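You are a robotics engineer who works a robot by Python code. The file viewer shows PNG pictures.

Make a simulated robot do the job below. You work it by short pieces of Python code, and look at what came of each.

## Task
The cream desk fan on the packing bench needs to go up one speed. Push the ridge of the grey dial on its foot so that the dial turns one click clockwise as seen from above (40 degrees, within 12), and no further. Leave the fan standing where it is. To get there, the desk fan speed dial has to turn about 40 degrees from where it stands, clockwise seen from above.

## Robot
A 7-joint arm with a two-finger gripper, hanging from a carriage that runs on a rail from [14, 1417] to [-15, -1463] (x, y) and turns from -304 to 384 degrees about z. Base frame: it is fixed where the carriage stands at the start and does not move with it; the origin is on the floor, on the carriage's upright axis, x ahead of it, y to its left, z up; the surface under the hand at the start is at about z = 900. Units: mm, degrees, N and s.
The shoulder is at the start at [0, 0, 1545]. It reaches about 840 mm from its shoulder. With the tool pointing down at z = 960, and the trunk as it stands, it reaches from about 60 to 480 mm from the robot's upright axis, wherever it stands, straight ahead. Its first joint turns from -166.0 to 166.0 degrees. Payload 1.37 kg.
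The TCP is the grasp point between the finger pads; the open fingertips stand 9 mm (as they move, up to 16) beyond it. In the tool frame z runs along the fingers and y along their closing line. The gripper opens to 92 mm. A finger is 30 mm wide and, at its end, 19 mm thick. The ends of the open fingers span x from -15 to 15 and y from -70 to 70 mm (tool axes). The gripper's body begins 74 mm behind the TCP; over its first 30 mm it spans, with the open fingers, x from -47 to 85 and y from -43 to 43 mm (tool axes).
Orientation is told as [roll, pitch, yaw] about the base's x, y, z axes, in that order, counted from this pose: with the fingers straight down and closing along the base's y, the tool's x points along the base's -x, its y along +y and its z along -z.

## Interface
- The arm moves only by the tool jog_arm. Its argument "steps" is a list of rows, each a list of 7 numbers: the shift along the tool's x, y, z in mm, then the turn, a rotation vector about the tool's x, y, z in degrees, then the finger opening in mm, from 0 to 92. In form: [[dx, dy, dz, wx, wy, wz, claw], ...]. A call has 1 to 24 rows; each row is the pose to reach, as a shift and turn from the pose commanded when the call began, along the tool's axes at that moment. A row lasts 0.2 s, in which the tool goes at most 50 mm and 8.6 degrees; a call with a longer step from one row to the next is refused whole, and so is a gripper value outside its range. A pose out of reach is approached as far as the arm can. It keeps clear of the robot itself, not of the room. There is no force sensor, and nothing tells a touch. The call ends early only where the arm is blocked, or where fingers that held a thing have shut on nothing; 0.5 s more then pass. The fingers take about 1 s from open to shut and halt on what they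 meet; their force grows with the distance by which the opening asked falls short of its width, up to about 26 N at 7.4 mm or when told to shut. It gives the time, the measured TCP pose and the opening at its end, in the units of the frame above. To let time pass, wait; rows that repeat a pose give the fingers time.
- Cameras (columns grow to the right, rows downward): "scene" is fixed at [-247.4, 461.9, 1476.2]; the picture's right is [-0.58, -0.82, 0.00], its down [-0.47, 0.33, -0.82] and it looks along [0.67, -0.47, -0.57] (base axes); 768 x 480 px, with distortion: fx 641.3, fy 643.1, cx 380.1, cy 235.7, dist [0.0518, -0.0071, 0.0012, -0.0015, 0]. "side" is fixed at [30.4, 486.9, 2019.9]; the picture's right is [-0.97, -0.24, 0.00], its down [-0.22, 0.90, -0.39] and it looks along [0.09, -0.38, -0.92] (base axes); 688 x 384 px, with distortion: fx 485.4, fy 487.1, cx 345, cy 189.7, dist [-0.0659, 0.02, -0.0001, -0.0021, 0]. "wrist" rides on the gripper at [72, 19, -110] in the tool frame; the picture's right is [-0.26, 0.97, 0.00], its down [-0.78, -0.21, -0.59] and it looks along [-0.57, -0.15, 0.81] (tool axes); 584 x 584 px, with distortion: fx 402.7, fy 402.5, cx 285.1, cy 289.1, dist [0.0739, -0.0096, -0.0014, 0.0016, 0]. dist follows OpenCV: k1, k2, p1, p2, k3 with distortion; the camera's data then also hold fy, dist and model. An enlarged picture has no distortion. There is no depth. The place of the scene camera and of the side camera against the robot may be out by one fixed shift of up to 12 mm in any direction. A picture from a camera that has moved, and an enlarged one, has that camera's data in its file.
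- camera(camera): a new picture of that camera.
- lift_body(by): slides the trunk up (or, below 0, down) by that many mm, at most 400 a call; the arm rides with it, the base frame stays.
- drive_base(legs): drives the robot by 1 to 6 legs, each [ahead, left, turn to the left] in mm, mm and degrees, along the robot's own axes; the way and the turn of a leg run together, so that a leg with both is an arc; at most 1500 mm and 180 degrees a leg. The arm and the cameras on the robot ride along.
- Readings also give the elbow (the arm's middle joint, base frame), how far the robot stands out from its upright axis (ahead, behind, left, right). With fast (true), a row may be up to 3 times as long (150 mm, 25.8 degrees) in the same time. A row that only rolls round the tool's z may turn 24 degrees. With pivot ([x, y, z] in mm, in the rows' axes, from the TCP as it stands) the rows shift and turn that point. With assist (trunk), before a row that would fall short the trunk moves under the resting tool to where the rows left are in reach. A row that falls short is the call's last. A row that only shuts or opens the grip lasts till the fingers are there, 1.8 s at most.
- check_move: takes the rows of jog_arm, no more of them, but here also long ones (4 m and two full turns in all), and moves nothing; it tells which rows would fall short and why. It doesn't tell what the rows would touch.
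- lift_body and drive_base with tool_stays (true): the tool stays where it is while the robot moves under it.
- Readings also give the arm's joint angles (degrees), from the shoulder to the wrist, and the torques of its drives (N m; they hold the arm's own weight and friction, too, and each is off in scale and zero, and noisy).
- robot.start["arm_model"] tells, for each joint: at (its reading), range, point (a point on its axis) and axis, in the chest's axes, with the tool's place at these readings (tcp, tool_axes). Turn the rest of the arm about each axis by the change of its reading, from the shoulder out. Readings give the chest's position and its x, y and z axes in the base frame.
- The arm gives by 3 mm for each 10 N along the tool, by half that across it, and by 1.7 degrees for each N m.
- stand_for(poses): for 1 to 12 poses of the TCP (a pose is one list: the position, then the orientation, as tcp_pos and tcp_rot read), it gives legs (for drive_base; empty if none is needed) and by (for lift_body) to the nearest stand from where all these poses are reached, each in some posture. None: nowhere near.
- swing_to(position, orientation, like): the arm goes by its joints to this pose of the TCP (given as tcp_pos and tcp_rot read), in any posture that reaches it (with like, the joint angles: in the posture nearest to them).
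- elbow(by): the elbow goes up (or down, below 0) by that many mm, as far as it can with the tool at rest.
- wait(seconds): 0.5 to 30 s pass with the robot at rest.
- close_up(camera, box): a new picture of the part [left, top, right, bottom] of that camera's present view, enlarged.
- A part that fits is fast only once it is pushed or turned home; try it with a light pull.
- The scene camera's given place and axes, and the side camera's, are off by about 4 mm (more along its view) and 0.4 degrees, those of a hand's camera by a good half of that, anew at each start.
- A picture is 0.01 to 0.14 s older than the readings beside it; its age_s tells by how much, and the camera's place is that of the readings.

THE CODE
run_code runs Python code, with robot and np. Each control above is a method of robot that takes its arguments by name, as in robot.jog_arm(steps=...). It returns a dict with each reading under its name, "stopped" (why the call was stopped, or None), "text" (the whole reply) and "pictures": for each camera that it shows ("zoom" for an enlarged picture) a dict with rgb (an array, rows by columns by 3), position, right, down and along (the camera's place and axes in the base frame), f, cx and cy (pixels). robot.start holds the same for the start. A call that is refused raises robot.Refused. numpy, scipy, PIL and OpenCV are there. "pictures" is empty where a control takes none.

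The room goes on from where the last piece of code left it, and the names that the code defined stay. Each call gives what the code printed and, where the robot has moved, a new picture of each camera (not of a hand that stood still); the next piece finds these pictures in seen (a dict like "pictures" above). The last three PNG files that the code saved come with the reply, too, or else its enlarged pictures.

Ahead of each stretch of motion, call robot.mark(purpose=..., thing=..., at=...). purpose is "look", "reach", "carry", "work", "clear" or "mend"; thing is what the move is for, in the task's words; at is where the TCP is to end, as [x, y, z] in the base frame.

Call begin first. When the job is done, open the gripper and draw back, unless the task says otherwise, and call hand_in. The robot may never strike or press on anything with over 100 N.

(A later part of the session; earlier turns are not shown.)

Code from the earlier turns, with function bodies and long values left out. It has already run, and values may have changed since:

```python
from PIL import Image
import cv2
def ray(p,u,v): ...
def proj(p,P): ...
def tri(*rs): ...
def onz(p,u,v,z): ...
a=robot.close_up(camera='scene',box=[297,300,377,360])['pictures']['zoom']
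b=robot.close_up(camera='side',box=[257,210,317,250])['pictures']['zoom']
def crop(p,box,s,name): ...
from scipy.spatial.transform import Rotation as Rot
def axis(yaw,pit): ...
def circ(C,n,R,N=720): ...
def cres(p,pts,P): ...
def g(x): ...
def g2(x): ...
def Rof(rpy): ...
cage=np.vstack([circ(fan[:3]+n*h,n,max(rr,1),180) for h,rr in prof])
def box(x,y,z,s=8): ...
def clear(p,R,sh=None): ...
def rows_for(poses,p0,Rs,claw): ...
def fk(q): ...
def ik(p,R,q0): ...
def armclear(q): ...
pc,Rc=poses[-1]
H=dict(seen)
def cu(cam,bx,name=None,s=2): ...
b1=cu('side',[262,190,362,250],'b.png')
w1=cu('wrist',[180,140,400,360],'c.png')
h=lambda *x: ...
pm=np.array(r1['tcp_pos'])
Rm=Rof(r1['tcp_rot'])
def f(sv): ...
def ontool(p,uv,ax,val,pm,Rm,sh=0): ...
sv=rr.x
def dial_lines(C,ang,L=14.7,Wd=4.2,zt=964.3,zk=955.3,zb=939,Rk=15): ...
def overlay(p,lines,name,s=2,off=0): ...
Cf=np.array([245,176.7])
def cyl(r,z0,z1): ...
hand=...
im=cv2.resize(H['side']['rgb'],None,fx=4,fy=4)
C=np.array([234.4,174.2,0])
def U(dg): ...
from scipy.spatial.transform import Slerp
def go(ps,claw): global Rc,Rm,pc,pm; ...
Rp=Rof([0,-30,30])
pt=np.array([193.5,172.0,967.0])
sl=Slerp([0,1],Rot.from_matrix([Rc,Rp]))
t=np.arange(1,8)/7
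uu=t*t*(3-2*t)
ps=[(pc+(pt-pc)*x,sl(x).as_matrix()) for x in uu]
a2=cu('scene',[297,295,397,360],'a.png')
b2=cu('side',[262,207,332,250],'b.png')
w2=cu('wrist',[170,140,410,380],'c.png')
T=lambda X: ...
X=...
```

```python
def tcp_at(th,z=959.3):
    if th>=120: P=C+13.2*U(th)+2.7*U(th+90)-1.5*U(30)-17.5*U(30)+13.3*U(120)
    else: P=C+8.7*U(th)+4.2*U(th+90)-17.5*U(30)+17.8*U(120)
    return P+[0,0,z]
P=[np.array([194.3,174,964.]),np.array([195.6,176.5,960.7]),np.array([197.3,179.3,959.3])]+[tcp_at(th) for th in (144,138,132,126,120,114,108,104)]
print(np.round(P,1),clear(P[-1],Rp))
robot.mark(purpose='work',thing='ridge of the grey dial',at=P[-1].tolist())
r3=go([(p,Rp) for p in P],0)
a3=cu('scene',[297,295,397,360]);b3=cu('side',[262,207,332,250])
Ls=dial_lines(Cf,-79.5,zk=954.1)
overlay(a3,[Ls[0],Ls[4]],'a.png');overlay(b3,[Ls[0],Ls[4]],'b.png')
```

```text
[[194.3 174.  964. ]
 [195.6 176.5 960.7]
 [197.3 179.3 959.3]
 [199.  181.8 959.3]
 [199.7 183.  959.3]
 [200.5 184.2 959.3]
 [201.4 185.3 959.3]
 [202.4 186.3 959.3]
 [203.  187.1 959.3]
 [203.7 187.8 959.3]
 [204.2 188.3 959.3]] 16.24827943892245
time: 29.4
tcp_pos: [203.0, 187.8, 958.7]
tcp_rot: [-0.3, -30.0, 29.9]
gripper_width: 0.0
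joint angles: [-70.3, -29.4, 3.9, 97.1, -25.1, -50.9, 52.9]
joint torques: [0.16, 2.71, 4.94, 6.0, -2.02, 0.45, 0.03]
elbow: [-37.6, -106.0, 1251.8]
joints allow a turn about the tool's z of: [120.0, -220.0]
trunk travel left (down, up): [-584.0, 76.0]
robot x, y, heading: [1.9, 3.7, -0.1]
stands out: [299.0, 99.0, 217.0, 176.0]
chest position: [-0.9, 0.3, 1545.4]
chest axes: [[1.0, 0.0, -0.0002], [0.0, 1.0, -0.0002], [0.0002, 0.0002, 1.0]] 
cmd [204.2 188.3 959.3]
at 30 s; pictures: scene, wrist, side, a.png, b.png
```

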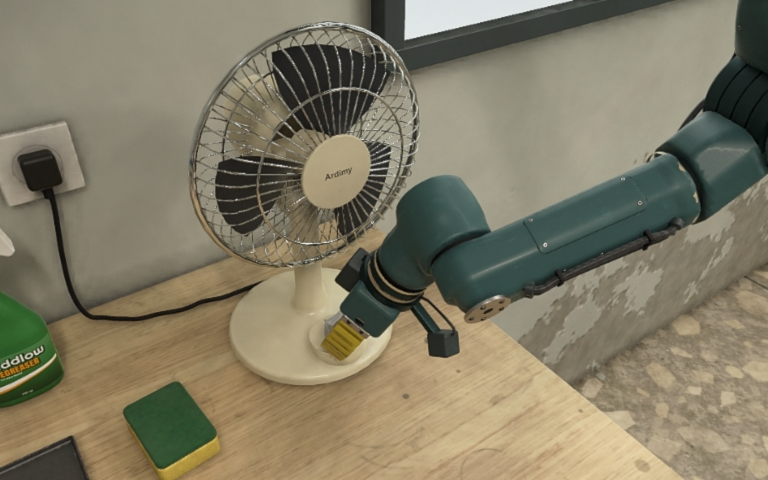

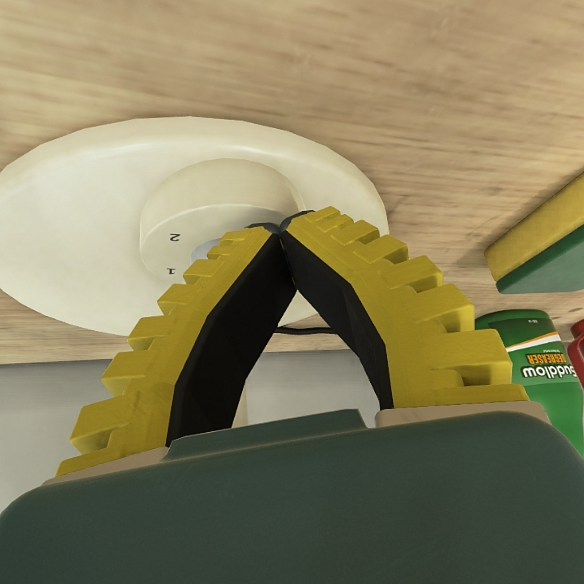

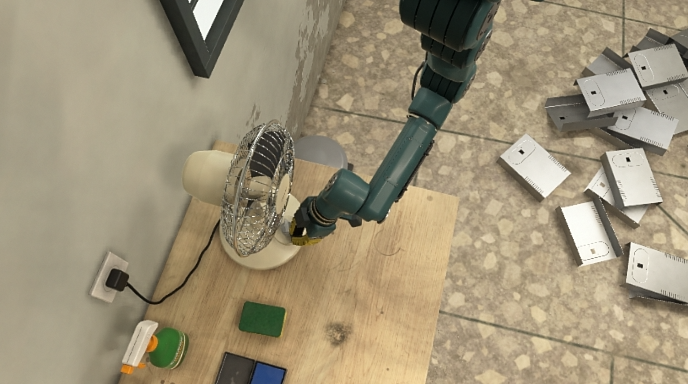

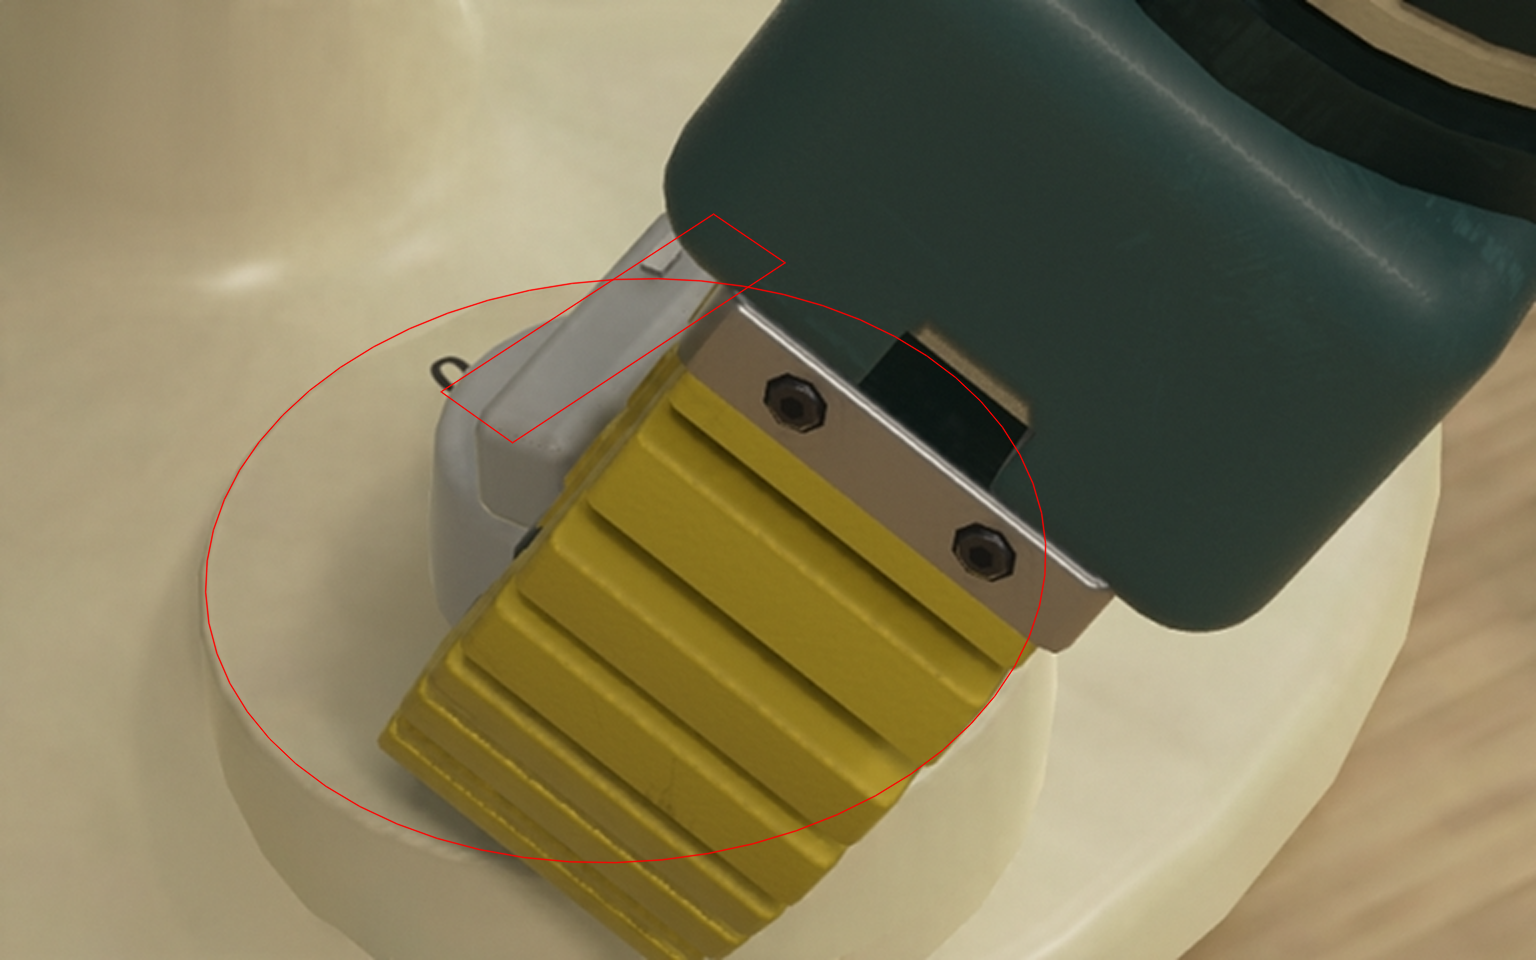

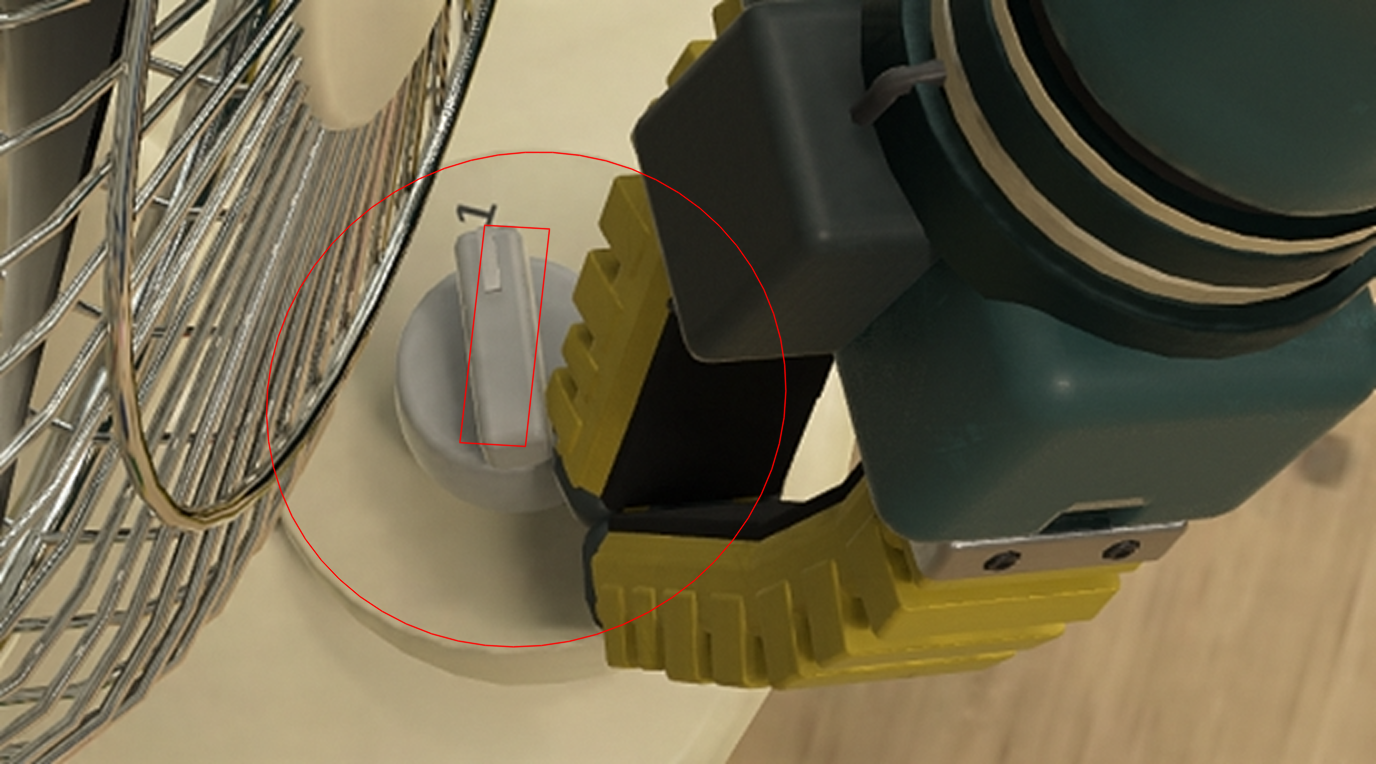

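```python
def topview(p,z=964.8,r=22,s=20):
    g=np.linspace(-r,r,2*r*s);X,Y=np.meshgrid(g,-g)
    uv=proj(p,np.stack([X.ravel()+Cf[0],Y.ravel()+Cf[1],np.full(X.size,z)],1)).astype(np.float32)-0.5
    return cv2.remap(p['rgb'],uv[:,0].reshape(X.shape),uv[:,1].reshape(X.shape),cv2.INTER_CUBIC)
def ridge_angle(p):
    im=topview(p,s=8);g=cv2.GaussianBlur(im.astype(np.float32).mean(2),(0,0),2.5)
    gx=cv2.Sobel(g,-1,1,0);gy=-cv2.Sobel(g,-1,0,1);n_=g.shape[0];Y,X=np.mgrid[:n_,:n_]
    m=np.hypot(X-n_/2,Y-n_/2)<8*7.5
    z=((gx+1j*gy)**2)[m].sum();return (np.degrees(np.angle(z))/2+90)%180
b4=cu('side',[262,207,332,250])
print([round(ridge_angle(p),1) for p in (b,b1,b2,b3,b4)])
Image.fromarray(np.hstack([topview(p,s=12) for p in (b2,b3,b4)])).save('a.png')
```

```text
[np.float32(140.3), np.float32(140.2), np.float32(140.3), np.float32(111.6), np.float32(109.3)]
at 32 s; pictures: a.png
```

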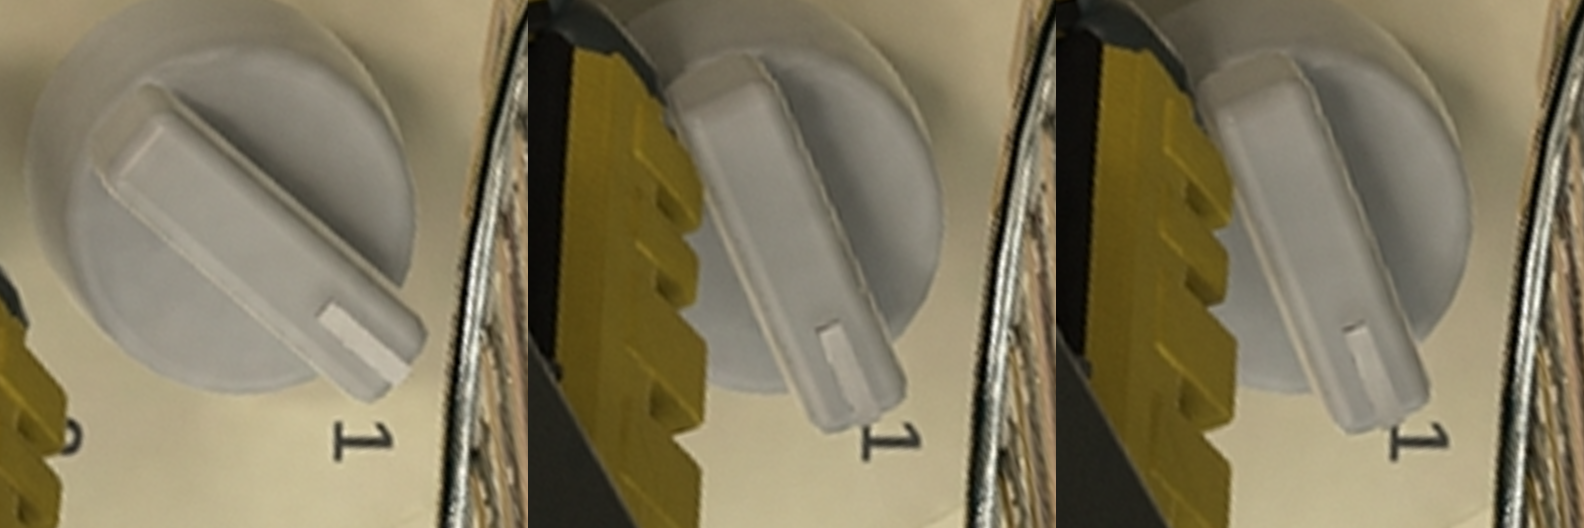

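```python
P=[pc+np.array([1.65,1.15,0.1])*k for k in (1/3,2/3,1)]
robot.mark(purpose='work',thing='ridge of the grey dial',at=P[-1].tolist())
r4=go([(p,Rp) for p in P],0)
a5=cu('scene',[297,295,397,360]);b5=cu('side',[262,207,332,250])
def ridge_angle2(p,ref):
    s=8;A=topview(ref,s=s).astype(np.float32).mean(2);B=topview(p,s=s).astype(np.float32).mean(2)
    hp=lambda g:cv2.GaussianBlur(g,(0,0),1.5)-cv2.GaussianBlur(g,(0,0),10)
    A=hp(A);B=hp(B);n_=A.shape[0];Y,X=np.mgrid[:n_,:n_];x=(X-n_/2)/s;y=-(Y-n_/2)/s
    al=x*U(-39.7)[0]+y*U(-39.7)[1];la=x*U(50.3)[0]+y*U(50.3)[1];m=(al>3)&(al<13)&(abs(la)<3)
    sc=[]
    for dg in np.arange(0,60,.5):
        Br=cv2.warpAffine(B,cv2.getRotationMatrix2D((n_/2,n_/2),dg,1),(n_,n_));sc.append(np.corrcoef(A[m],Br[m])[0,1])
    return np.argmax(sc)*.5,round(max(sc),2)
print([ridge_angle2(p,b2) for p in (b3,b4,b5)])
overlay(b5,[Ls[0],Ls[4]],'b.png');overlay(a5,[Ls[0],Ls[4]],'c.png')
Image.fromarray(np.hstack([topview(p,s=12) for p in (b2,b4,b5)])).save('a.png')
```

```text
time: 33.4
tcp_pos: [204.6, 190.4, 960.2]
tcp_rot: [-0.1, -30.1, 29.9]
gripper_width: 0.0
joint angles: [-69.8, -29.1, 4.1, 97.0, -24.7, -51.0, 52.1]
joint torques: [0.84, 1.81, 4.68, 5.79, -2.12, 0.32, 0.0]
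elbow: [-39.4, -104.2, 1251.6]
joints allow a turn about the tool's z of: [120.0, -220.0]
trunk travel left (down, up): [-584.0, 76.0]
robot x, y, heading: [1.9, 3.7, -0.1]
stands out: [299.0, 100.0, 220.0, 174.0]
chest position: [-1.0, 0.5, 1545.4]
chest axes: [[1.0, 0.0, -0.0004], [0.0, 1.0, 0.0], [0.0004, 0.0, 1.0]] 
cmd [205.8 189.4 959.4]
[(np.float64(24.0), np.float64(0.87)), (np.float64(26.0), np.float64(0.85)), (np.float64(37.5), np.float64(0.68))]
at 34 s; pictures: scene, wrist, side, b.png, c.png, a.png
```

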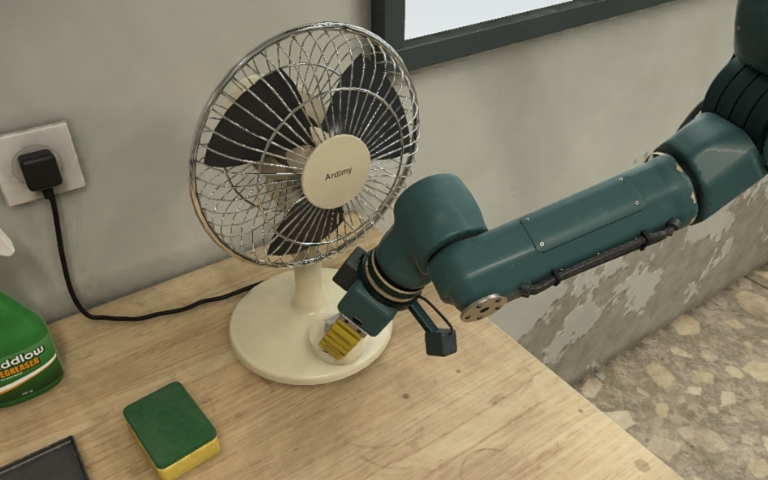

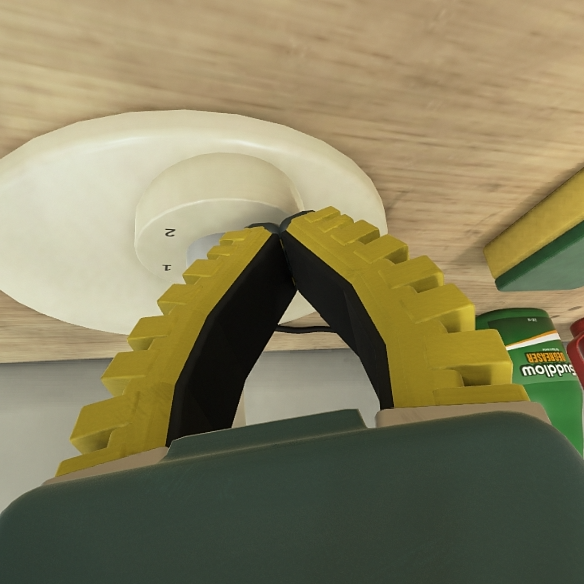

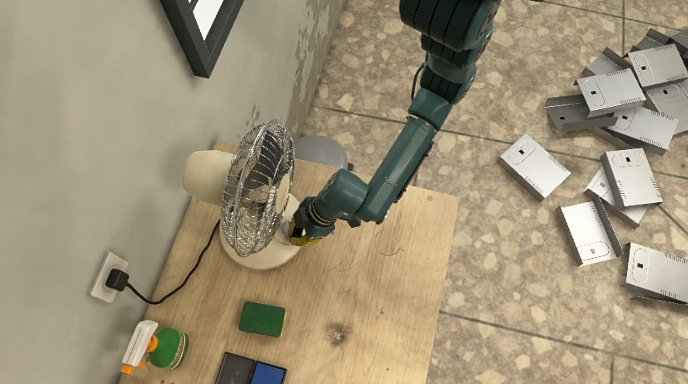

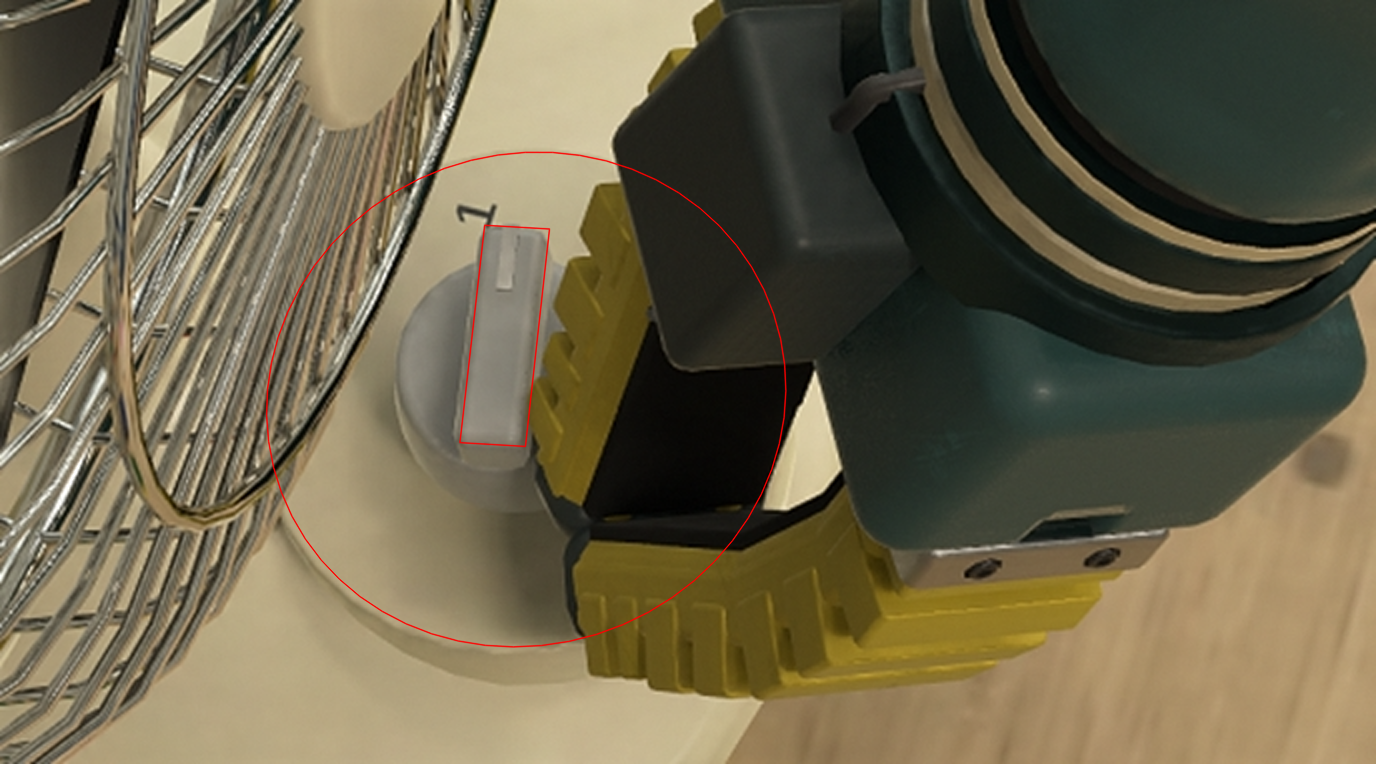

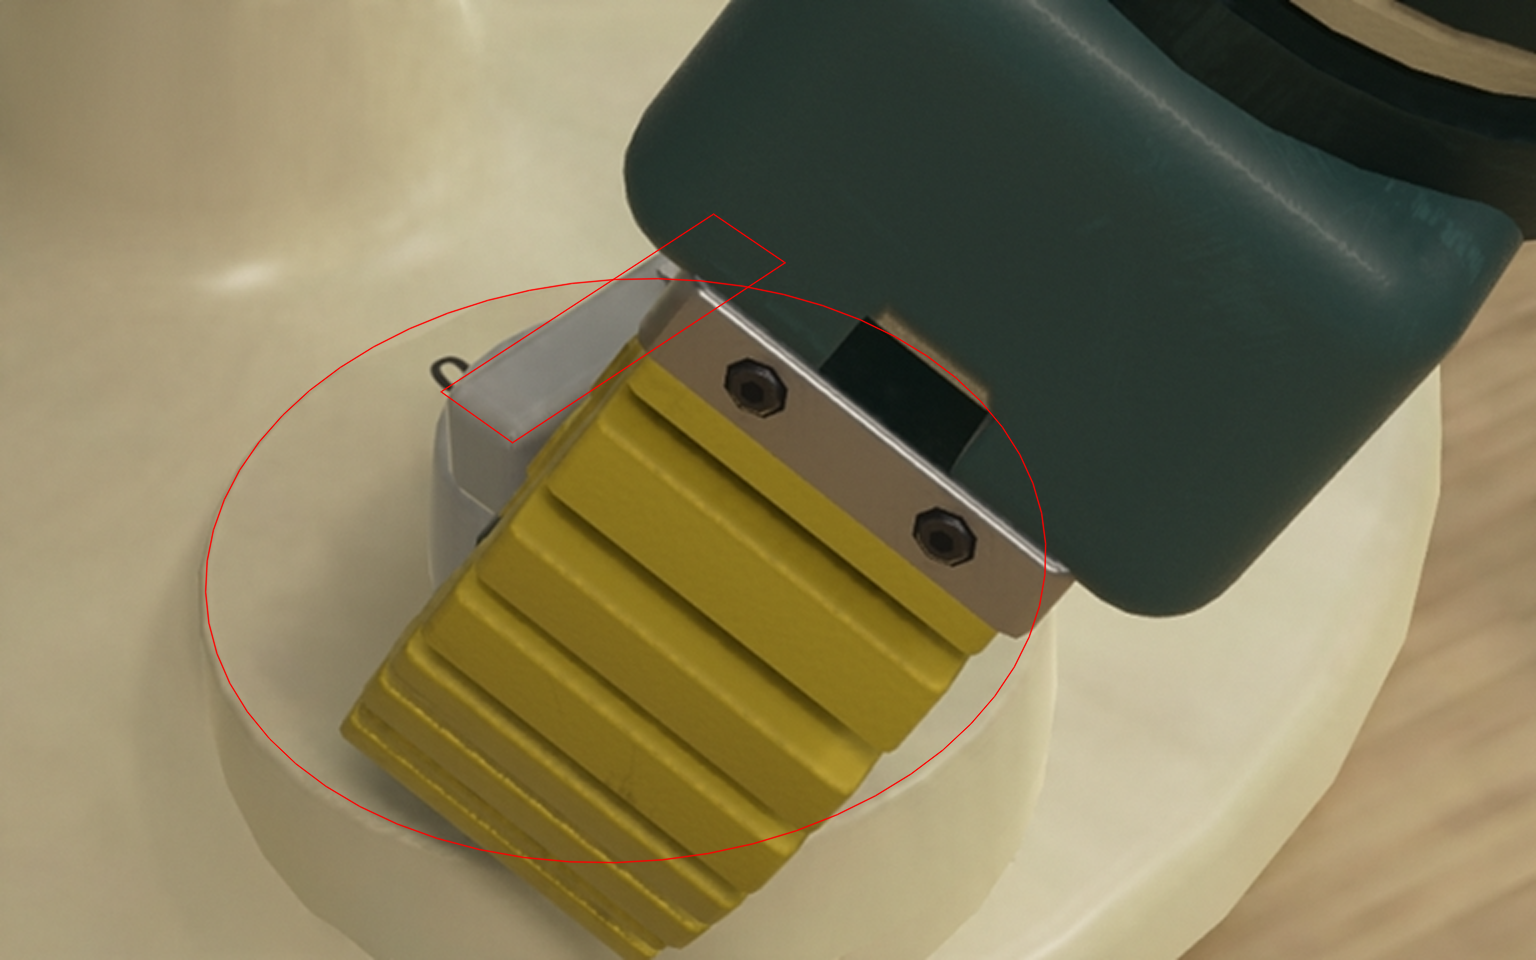

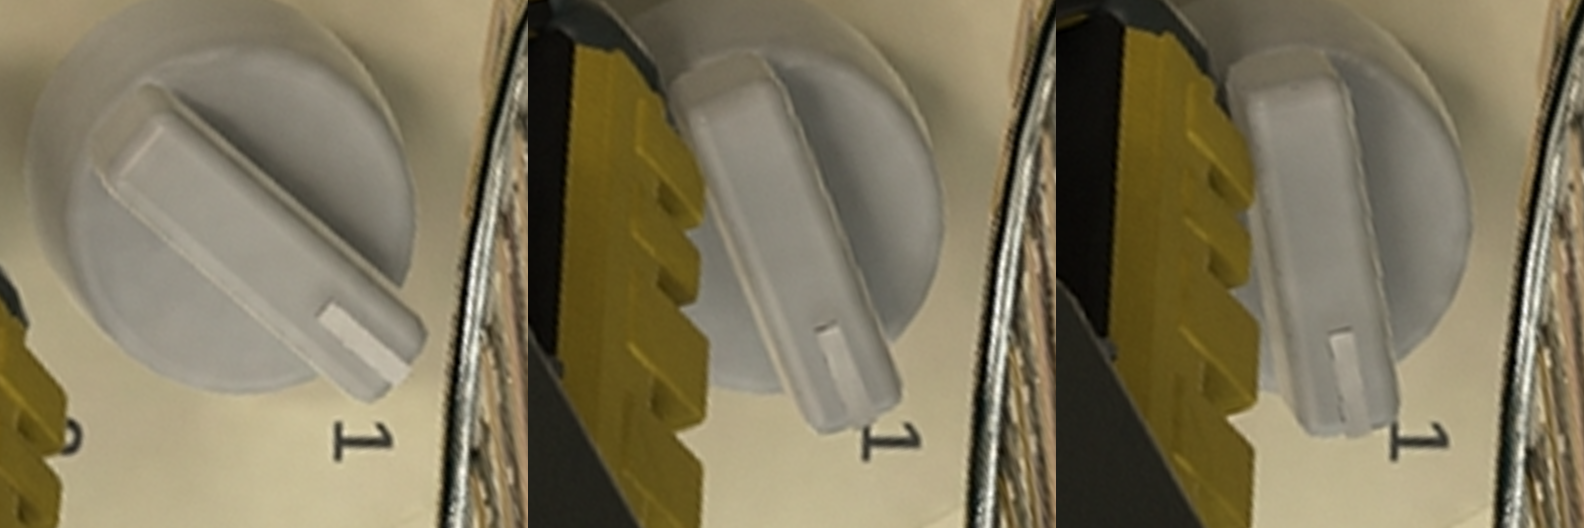

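```python
D=np.array([[-3,-1.2,1],[-10,-4,6],[-21,-8,17],[-34,-13,32],[-47,-18,47],[-58,-22,60],[-66,-25,69],[-70,-26,73]])
ps=[(pc+x,Rp) for x in D]
robot.mark(purpose='clear',thing='ridge of the grey dial',at=ps[-1][0].tolist())
r5=go(ps,[0,0,0,92,92,92,92,92])
a6=cu('scene',[297,295,397,360]);b6=cu('side',[262,207,332,250])
print('side: before, after',ridge_angle(b2),ridge_angle(b6),' scene:',ridge_angle(a),ridge_angle(a6))
overlay(a6,[Ls[0],Ls[4]],'a.png');overlay(b6,[Ls[0],Ls[4]],'b.png')
```

```text
time: 36.8
tcp_pos: [135.6, 164.2, 1032.4]
tcp_rot: [0.1, -30.3, 29.7]
gripper_width: 91.6
joint angles: [-98.0, -45.8, 7.2, 116.1, -30.3, -68.4, 77.5]
joint torques: [0.25, -2.03, 2.92, 5.29, -2.07, -0.05, 0.05]
elbow: [26.1, -180.1, 1293.8]
joints allow a turn about the tool's z of: [90.0, -250.0]
trunk travel left (down, up): [-584.0, 76.0]
robot x, y, heading: [1.9, 3.7, -0.1]
stands out: [299.0, 94.0, 232.0, 243.0]
chest position: [-0.7, 0.5, 1545.4]
chest axes: [[1.0, 0.0, 0.0], [0.0, 1.0, 0.0], [0.0, 0.0, 1.0]] 
cmd [ 135.8  163.4 1032.4]
side: before, after 140.325 101.29994  scene: 131.25958 94.643196
at 38 s; pictures: scene, wrist, side, a.png, b.png
```

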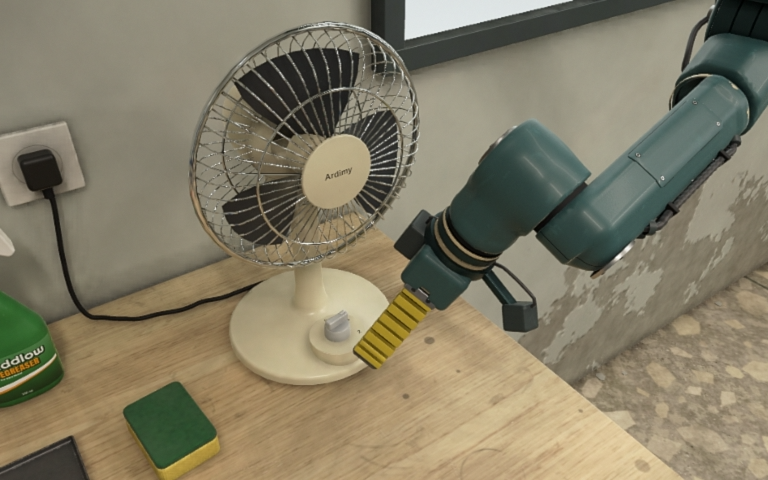

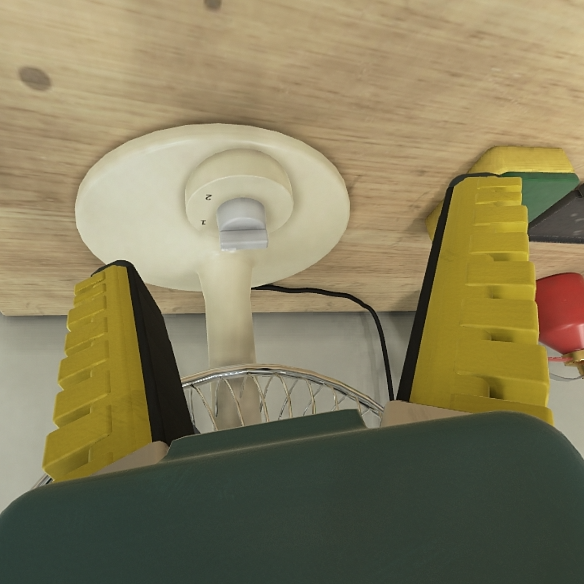

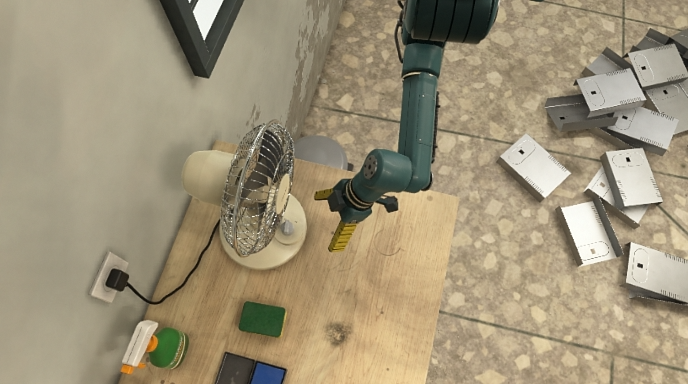

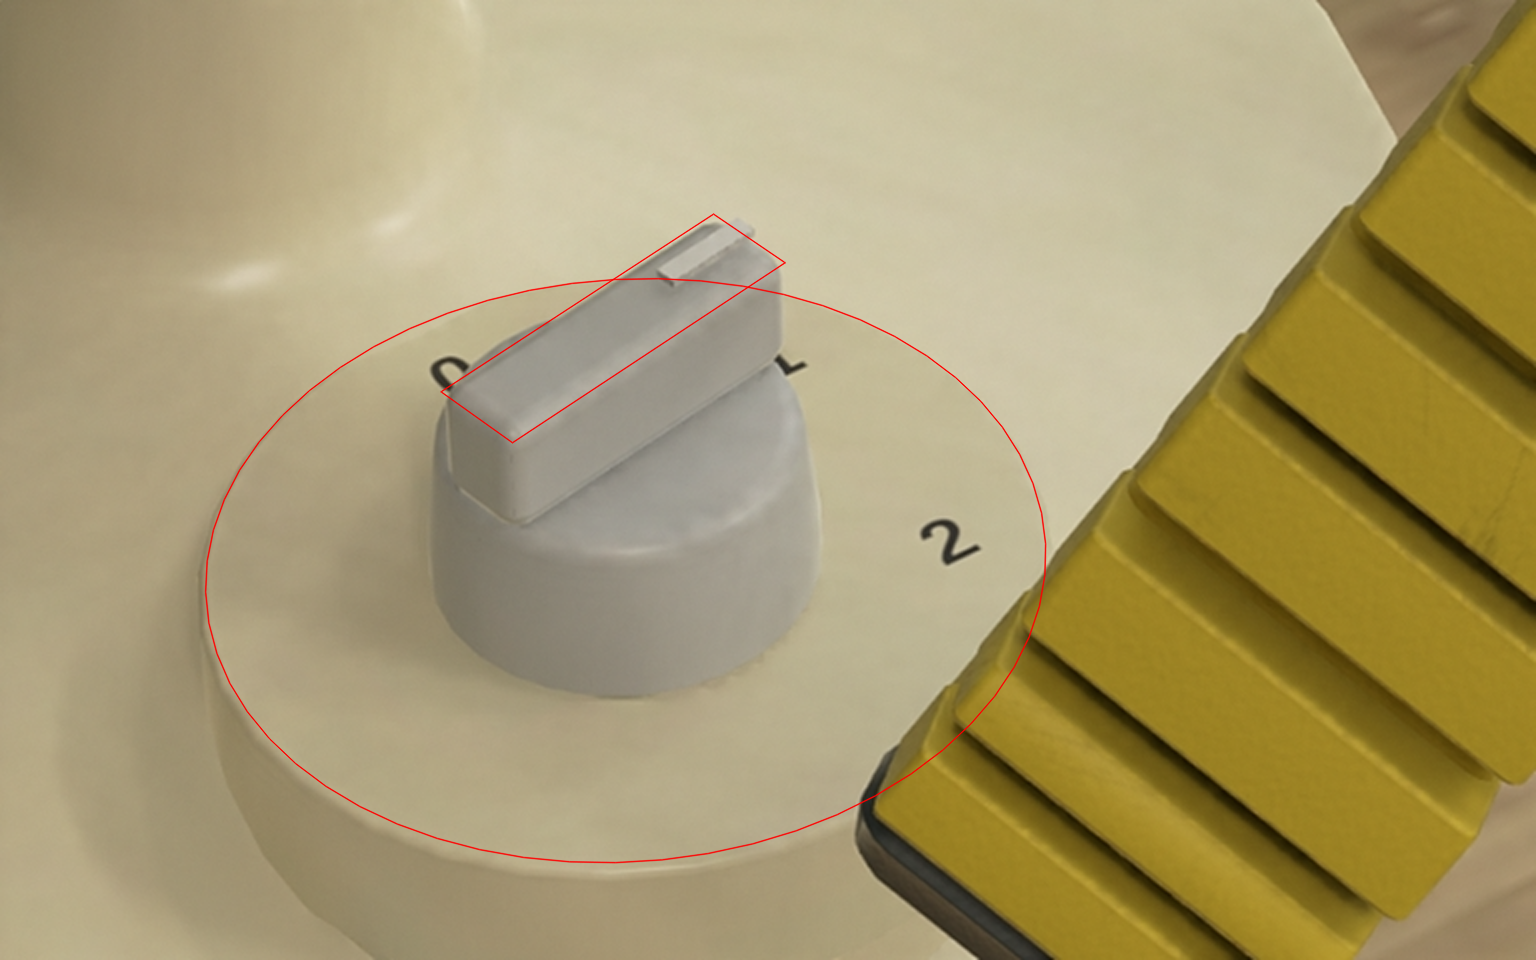

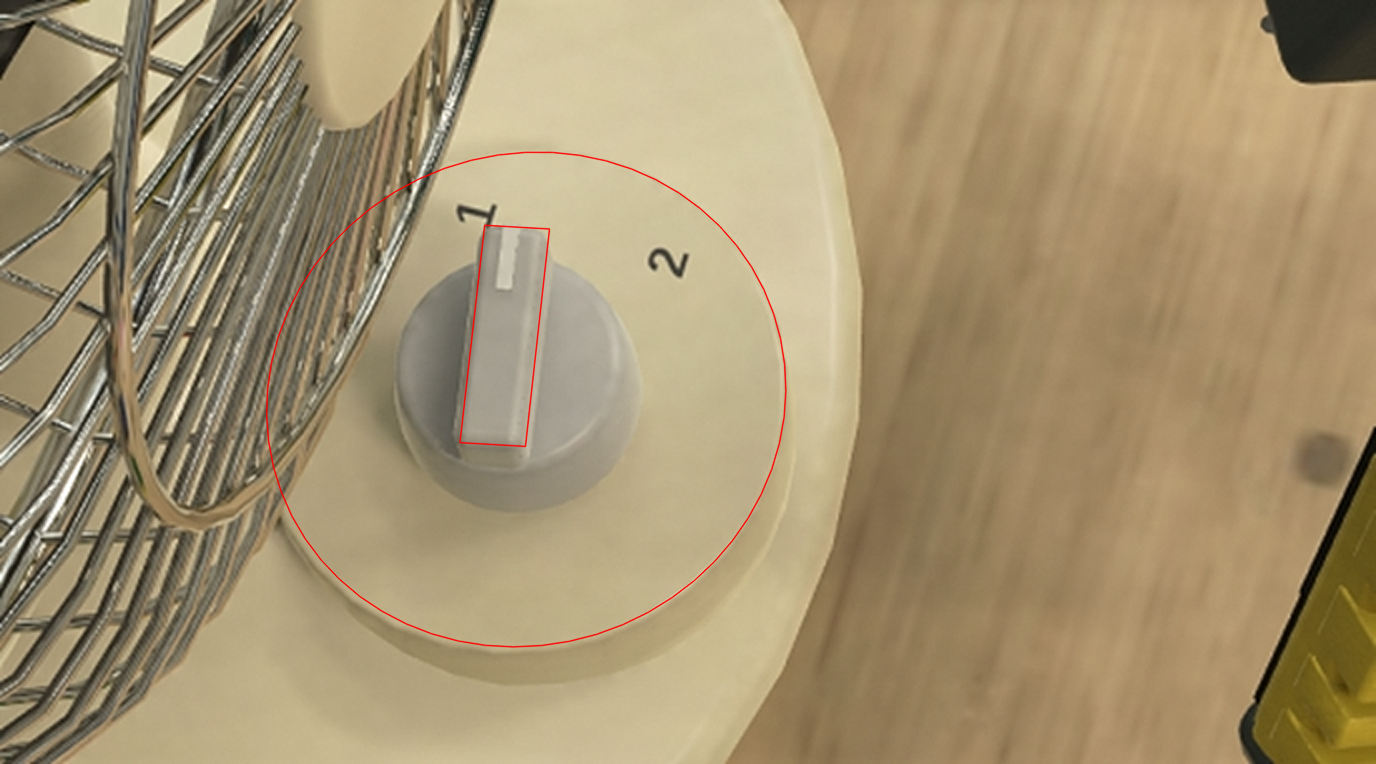

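Request:
hand_in()

```text
Handed in.
```

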